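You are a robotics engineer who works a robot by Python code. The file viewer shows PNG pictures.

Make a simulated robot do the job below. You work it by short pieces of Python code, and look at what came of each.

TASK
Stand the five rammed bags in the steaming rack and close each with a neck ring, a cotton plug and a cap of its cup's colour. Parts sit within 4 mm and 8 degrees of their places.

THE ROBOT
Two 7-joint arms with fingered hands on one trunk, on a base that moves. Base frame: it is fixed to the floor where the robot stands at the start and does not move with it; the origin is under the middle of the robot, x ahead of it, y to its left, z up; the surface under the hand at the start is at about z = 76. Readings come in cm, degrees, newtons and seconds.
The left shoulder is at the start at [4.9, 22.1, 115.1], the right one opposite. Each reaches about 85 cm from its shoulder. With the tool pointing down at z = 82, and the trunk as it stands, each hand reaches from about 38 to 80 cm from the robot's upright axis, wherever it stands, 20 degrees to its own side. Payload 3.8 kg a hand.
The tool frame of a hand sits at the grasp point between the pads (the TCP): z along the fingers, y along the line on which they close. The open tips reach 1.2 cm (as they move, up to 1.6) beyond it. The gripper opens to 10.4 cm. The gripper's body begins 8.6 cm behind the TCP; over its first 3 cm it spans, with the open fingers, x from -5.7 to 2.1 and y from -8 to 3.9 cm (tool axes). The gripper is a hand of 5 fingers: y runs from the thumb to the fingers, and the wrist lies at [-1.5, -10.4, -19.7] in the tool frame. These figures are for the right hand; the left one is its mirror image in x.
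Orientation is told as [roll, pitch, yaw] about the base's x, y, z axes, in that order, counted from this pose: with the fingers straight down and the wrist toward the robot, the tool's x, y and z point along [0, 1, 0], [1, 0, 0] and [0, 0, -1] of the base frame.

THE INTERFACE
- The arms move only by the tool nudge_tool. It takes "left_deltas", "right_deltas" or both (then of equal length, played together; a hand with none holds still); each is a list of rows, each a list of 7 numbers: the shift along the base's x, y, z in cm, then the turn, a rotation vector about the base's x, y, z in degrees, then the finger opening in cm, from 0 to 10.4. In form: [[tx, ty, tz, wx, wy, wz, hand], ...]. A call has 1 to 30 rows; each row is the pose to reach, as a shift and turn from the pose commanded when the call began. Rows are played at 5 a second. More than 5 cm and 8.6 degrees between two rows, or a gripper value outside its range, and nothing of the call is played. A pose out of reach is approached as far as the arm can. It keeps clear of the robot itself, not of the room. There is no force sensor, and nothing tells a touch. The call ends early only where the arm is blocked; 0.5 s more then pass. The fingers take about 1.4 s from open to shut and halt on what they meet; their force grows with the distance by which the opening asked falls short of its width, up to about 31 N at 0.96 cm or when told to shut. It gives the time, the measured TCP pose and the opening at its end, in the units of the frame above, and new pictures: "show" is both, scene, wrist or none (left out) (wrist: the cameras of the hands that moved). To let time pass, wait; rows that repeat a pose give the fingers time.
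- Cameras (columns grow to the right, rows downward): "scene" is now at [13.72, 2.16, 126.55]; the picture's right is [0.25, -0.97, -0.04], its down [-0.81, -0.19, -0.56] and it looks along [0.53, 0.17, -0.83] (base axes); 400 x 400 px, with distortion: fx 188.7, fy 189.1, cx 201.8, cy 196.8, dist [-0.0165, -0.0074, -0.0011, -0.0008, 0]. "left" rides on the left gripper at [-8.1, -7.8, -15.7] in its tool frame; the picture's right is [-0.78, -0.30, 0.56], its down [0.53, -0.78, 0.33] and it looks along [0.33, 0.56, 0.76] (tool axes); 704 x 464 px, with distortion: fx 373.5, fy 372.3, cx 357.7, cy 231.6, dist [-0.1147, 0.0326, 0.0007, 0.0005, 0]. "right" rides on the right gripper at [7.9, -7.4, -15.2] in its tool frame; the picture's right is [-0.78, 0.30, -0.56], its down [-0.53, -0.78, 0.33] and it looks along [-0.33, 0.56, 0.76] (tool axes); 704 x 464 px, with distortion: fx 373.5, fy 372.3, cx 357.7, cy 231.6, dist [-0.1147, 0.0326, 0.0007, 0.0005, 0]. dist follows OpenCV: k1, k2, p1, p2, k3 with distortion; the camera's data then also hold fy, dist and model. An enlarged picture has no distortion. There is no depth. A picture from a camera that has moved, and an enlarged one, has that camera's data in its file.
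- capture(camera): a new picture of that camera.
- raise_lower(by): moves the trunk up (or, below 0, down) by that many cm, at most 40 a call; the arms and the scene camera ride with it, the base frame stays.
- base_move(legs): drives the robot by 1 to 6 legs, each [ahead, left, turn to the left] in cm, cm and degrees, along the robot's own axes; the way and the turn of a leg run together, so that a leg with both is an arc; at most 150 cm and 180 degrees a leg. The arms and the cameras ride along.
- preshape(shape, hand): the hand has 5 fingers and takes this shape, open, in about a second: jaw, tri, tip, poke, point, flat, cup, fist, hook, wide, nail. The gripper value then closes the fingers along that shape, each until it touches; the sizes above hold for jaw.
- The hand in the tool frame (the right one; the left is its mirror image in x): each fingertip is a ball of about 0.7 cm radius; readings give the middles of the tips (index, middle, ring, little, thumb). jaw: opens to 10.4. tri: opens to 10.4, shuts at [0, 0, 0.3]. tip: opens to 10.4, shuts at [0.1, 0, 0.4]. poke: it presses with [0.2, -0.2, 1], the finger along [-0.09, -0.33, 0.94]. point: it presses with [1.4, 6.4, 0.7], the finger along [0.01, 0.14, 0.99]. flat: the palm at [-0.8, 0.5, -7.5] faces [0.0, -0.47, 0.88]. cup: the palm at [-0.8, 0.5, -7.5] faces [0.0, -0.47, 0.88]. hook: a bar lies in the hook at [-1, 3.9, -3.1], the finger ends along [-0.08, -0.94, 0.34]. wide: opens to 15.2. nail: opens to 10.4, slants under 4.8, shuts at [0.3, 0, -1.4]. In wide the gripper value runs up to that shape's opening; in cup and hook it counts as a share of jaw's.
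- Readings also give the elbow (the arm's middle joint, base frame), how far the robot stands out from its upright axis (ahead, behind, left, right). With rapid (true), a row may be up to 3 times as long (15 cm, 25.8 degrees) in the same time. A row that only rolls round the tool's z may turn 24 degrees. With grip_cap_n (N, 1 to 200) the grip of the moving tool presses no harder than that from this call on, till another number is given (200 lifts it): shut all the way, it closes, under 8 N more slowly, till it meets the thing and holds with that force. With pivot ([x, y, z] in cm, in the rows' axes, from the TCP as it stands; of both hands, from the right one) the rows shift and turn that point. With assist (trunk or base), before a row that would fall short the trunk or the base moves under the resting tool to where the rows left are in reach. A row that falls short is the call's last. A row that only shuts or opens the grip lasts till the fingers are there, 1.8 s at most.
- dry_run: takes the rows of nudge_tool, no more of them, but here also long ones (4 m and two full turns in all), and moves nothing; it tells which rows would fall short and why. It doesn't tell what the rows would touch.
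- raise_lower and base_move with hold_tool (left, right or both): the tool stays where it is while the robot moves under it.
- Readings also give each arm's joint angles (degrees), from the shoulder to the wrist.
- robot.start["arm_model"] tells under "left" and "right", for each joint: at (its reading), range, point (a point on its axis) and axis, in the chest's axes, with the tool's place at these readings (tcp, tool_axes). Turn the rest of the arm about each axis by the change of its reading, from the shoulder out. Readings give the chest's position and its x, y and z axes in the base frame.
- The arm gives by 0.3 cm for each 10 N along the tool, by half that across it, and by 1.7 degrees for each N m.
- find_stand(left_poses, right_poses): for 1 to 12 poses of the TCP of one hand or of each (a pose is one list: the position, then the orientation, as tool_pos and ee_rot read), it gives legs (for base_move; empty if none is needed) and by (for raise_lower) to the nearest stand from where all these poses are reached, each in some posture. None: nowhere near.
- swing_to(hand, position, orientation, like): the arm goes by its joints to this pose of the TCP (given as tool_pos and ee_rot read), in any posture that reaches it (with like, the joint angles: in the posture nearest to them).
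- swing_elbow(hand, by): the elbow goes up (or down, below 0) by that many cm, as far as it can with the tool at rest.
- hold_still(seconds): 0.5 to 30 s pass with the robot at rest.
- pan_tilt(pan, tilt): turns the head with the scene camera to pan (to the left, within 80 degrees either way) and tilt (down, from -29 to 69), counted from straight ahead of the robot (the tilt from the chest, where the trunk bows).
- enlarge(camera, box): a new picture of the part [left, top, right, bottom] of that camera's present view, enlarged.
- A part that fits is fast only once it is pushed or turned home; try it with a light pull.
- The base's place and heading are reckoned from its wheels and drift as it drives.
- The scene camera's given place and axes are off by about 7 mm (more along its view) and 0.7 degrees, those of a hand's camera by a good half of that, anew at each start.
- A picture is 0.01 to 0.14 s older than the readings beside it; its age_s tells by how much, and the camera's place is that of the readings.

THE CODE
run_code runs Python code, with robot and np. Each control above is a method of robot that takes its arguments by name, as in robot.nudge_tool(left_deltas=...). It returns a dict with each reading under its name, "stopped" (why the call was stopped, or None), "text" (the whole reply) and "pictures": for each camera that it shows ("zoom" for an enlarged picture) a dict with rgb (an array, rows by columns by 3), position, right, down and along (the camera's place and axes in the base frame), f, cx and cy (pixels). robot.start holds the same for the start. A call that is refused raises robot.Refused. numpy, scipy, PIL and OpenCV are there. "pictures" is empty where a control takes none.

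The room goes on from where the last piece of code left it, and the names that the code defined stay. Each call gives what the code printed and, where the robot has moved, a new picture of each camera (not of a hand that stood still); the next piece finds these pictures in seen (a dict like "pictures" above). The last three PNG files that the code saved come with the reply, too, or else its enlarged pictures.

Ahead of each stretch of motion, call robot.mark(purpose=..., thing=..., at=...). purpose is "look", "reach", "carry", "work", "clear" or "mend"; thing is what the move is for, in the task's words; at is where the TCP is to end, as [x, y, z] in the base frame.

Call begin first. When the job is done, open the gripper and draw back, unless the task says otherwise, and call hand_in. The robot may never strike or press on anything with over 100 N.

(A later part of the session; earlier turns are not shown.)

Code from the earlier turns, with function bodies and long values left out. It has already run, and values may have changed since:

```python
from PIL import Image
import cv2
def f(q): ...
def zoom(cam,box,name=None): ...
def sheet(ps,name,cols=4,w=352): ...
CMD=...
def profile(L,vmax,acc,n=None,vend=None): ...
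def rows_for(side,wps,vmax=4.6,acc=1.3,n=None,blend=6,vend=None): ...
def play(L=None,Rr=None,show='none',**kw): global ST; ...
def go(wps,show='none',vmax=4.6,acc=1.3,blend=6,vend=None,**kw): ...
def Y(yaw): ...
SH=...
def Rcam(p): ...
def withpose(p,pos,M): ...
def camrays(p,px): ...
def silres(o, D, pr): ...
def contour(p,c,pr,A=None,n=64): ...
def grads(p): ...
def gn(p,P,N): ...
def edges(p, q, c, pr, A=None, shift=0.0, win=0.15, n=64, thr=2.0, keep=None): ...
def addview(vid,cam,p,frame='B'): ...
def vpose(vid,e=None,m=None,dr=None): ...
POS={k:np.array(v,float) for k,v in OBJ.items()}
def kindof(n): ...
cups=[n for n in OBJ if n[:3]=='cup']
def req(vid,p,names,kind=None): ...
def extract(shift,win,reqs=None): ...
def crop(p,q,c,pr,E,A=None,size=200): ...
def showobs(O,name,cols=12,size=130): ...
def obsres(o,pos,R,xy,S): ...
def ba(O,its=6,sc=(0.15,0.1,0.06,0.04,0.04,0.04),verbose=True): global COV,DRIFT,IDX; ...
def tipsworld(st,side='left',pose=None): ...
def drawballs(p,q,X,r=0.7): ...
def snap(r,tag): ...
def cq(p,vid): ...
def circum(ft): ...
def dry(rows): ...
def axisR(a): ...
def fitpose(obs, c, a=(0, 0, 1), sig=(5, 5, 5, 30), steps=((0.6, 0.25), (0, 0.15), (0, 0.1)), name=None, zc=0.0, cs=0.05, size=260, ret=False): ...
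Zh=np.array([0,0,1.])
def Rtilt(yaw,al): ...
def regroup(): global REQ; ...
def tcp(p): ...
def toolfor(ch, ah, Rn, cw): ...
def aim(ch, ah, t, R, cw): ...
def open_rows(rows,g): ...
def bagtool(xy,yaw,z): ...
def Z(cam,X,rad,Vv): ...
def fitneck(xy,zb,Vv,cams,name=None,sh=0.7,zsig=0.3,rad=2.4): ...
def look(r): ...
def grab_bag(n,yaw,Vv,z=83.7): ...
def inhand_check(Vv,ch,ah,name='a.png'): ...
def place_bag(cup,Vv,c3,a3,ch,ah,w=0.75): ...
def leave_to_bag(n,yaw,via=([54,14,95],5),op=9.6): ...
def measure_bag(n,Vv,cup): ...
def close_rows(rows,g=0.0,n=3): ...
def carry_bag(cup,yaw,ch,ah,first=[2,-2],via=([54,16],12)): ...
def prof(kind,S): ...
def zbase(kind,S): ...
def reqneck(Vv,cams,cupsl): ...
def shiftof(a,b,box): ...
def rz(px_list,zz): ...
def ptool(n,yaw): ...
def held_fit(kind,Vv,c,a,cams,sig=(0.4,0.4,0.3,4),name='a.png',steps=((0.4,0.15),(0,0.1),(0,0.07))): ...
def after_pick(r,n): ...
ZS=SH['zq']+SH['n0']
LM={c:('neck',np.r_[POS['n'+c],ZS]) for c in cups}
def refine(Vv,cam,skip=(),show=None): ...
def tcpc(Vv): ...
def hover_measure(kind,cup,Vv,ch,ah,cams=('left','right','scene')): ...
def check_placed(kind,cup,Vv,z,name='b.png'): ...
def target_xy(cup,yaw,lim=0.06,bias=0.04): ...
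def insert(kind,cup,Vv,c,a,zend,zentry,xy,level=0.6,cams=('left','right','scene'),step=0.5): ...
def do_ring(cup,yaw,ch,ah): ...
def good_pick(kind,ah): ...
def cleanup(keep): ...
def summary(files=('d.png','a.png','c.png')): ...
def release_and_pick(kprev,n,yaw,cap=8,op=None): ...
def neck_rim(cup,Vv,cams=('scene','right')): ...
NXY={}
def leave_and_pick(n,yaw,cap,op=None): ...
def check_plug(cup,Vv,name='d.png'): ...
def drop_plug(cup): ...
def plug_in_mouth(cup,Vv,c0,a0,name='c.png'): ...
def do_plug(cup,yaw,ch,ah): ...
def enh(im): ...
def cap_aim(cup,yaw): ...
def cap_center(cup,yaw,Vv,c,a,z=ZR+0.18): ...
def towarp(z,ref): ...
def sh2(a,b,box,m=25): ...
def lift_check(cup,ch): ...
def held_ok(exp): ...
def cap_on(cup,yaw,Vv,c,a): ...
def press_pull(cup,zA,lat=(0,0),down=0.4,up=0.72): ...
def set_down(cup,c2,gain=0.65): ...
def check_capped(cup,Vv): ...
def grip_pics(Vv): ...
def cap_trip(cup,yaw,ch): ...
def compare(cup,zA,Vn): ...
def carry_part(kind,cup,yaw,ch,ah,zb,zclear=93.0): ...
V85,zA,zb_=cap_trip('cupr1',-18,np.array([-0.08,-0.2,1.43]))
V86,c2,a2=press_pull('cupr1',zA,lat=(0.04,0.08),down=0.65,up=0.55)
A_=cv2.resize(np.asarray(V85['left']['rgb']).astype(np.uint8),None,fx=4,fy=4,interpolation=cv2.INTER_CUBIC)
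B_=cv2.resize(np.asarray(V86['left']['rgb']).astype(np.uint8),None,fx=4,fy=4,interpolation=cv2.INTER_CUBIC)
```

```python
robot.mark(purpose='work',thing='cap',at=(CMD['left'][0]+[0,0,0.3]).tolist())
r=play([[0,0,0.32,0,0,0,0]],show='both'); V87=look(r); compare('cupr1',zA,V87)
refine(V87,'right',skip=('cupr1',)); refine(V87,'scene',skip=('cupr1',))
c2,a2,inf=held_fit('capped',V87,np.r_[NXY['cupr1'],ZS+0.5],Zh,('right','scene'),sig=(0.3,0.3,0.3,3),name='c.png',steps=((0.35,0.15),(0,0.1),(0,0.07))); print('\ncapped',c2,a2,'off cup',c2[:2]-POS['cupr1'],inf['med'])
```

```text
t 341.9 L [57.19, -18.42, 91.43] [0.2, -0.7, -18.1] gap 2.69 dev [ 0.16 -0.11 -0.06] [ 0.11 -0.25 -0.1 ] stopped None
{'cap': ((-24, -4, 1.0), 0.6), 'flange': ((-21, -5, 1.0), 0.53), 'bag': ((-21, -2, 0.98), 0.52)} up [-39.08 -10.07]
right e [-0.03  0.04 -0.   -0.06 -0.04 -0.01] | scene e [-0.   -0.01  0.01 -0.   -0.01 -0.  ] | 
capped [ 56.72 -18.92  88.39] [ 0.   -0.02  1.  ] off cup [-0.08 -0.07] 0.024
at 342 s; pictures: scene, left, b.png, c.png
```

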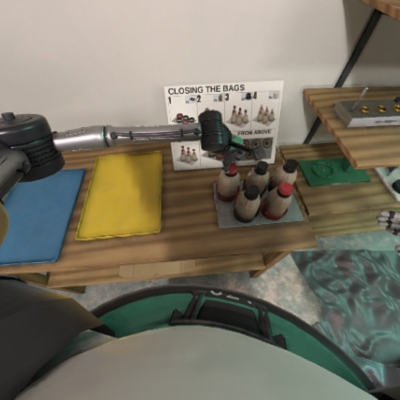

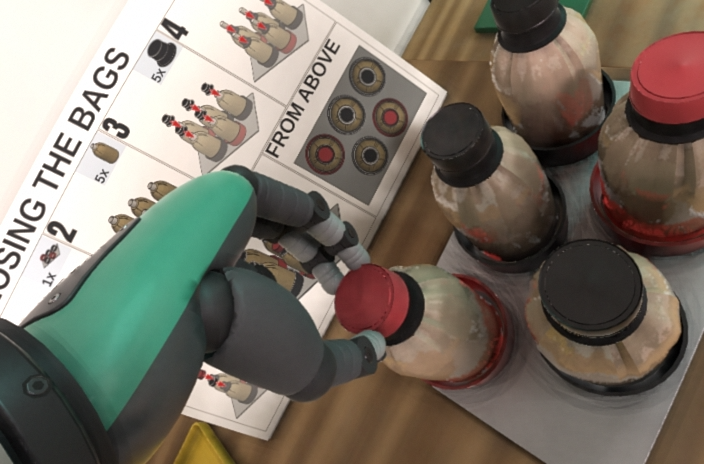

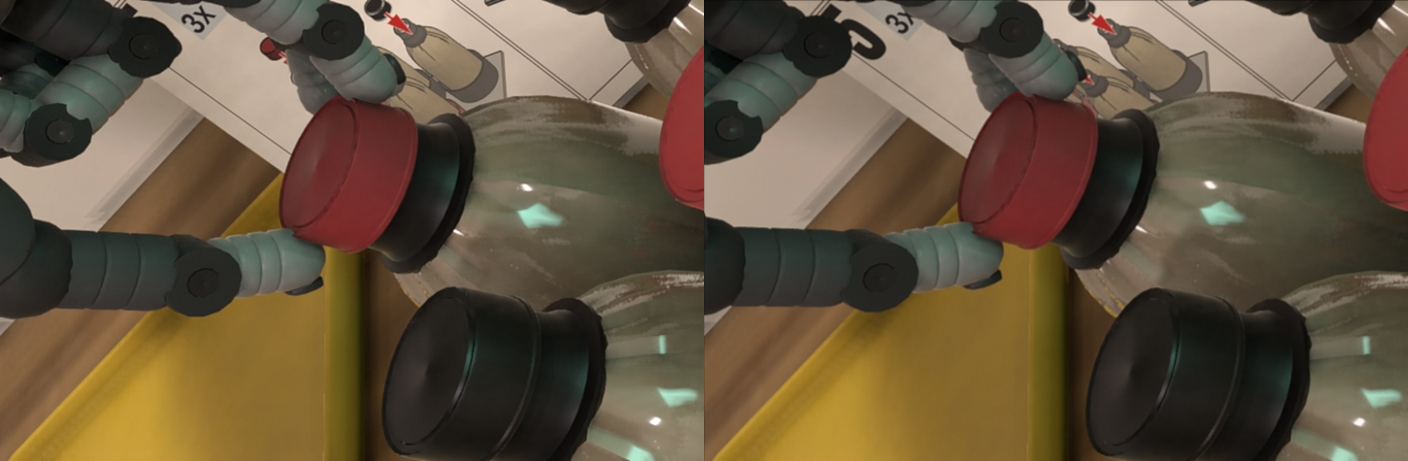

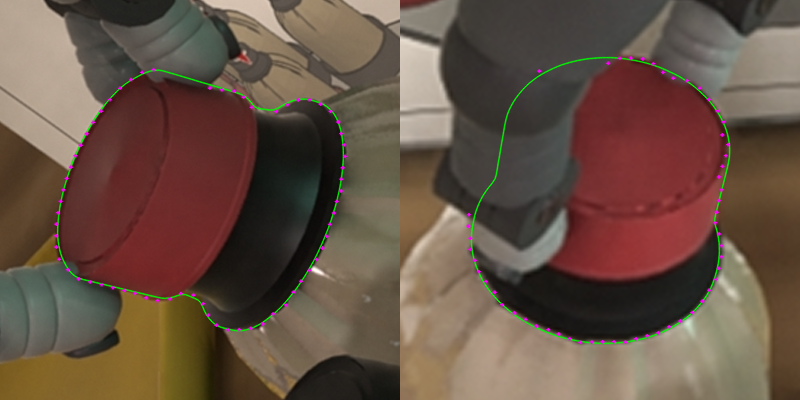

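```python
set_down('cupr1',c2)
p0=CMD['left'][0].copy(); R0_=CMD['left'][1]; home=np.array([52,8,101.])
robot.mark(purpose='clear',thing='cap',at=home.tolist())
play([[0,0,0,0,0,0,5.6]])
rows=rows_for('left',[(p0+[0,0,6],R0_,6.5,3),(home,Y(-15),10.4)],vmax=4.4,acc=1.1)
if dry(rows):
    r=play(rows,show='both'); V88=look(r)
    # rack check from its cups, then each closed bag
    ims=[]
    for cam in('scene','right'): refine(V88,cam,skip=('cupr1',))
    print()
    for cup in cups:
        c,a,inf=held_fit('capped',V88,np.r_[LM[cup][1][:2],ZS],Zh,('right','scene'),sig=(0.3,0.3,0.3,3),name=None); ims+=inf['ims']
        z=Z('scene',np.r_[POS[cup],78],5.5,V88); cc_,_,i2=fitpose([(z,cq(z,z['vid']),prof('cup',SH))],np.r_[POS[cup],SH['zr']],sig=(0.3,0.3,0.01,0.01),steps=((0,0.2),(0,0.12)))
        print(cup,'closure off cup centre',(c[:2]-POS[cup]),'mm',round(float(np.linalg.norm(c[:2]-POS[cup]))*10,1),'z',round(float(c[2]-ZS),2),'tilt',round(float(np.degrees(np.arccos(a[2]))),1),'cup moved',cc_[:2]-POS[cup])
    cleanup(0); sheet(ims[0::2]+ims[1::2],'a.png',5,280); zoom('scene',[205,145,305,245],'b.png'); zoom('right',[130,130,400,380],'c.png')
```

```text
t 342.6 L [57.01, -18.44, 90.89] [0.2, -0.8, -18.0] gap 2.74 dev [-0.07 -0.18  0.12] [ 0.08 -0.35  0.  ] stopped None
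t 344.4 L [56.98, -18.44, 90.91] [0.2, -0.7, -18.1] gap 5.64 dev [-0.1  -0.18  0.14] [ 0.11 -0.25 -0.1 ] stopped None
12 every row is in reach
t 347.2 L [52.14, 7.93, 101.02] [-0.3, -0.2, -15.1] gap 9.74 dev [ 0.14 -0.07  0.02] [-0.34 -0.12 -0.1 ] stopped None
scene e [-0.01 -0.01  0.   -0.   -0.01  0.  ] | right e [-0.03  0.03 -0.   -0.05 -0.05 -0.01] | 
cupr1 closure off cup centre [-0.05  0.08] mm 1.0 z 0.01 tilt 0.2 cup moved [-0.02 -0.01]
cupk2 closure off cup centre [ 0.15 -0.14] mm 2.1 z 0.01 tilt 0.2 cup moved [ 0.14 -0.01]
cupk3 closure off cup centre [-0.05  0.08] mm 1.0 z 0.02 tilt 0.8 cup moved [-0.03 -0.07]
cupk4 closure off cup centre [0.03 0.12] mm 1.3 z 0.01 tilt 0.4 cup moved [ 0.03 -0.01]
cupr5 closure off cup centre [-0.14 -0.11] mm 1.7 z 0.05 tilt 0.5 cup moved [-0.01 -0.06]
at 361 s; pictures: scene, left, a.png, b.png, c.png
```

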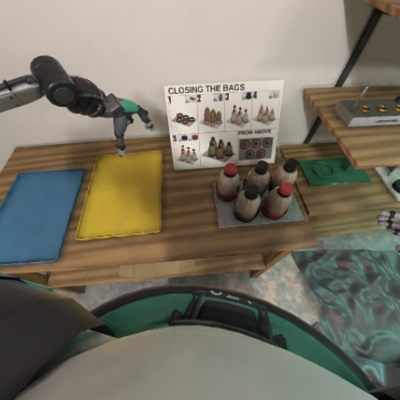

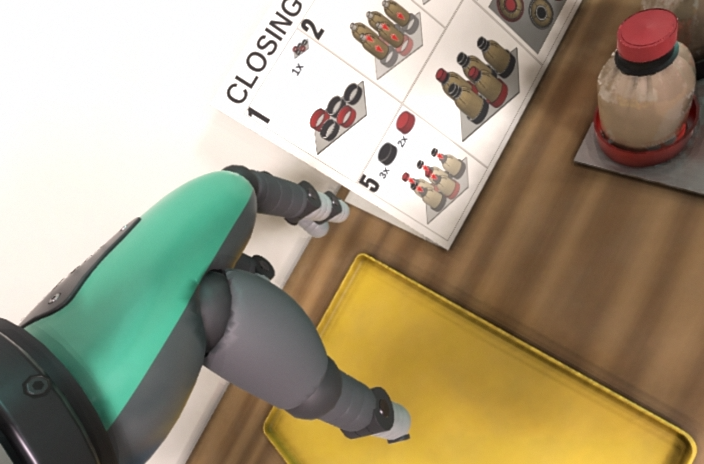

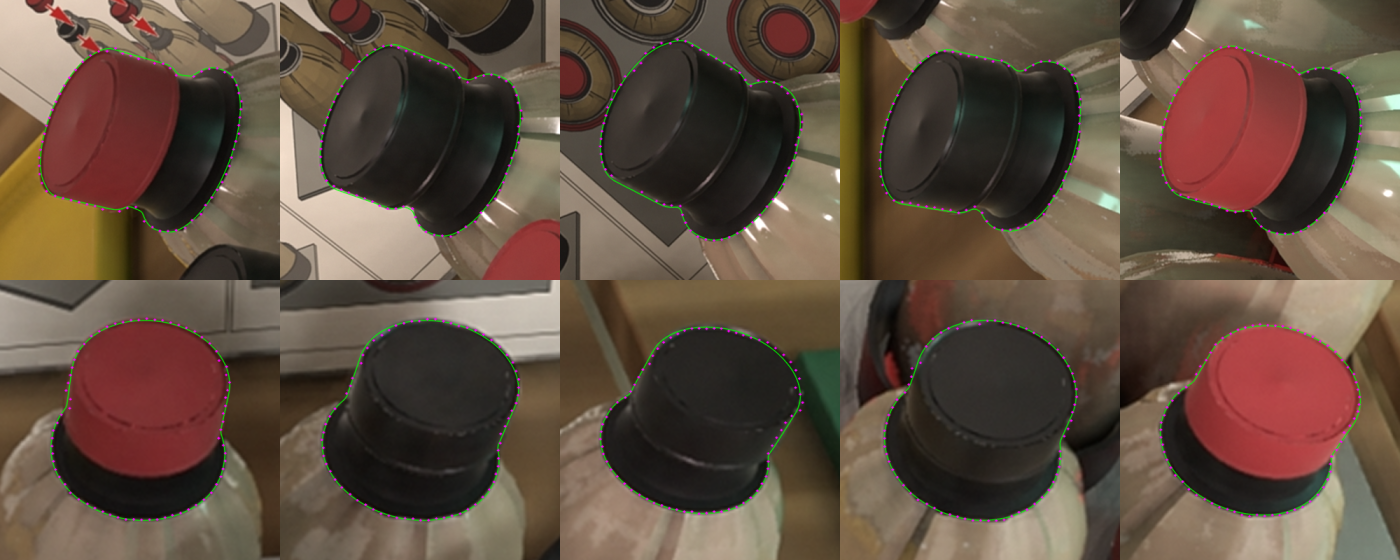

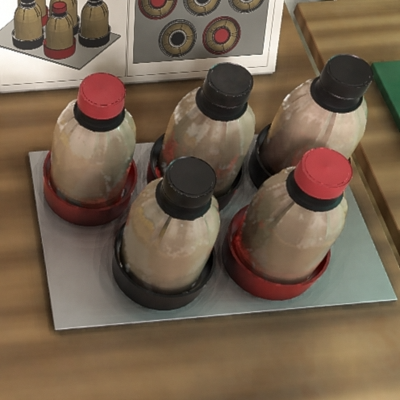

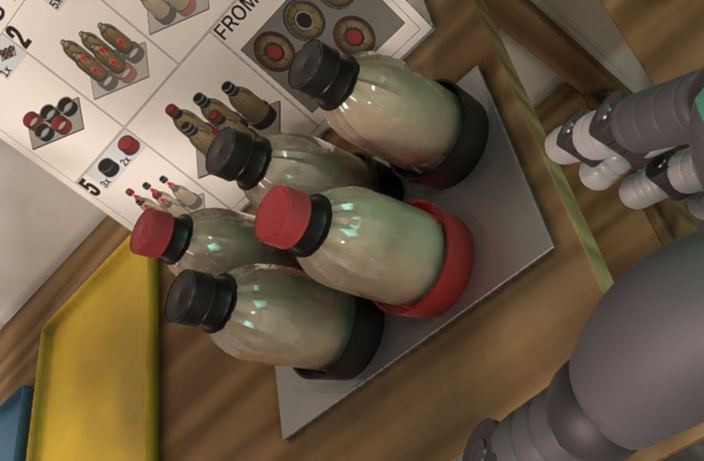

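Request:
hand_in()

```text
Handed in.
```

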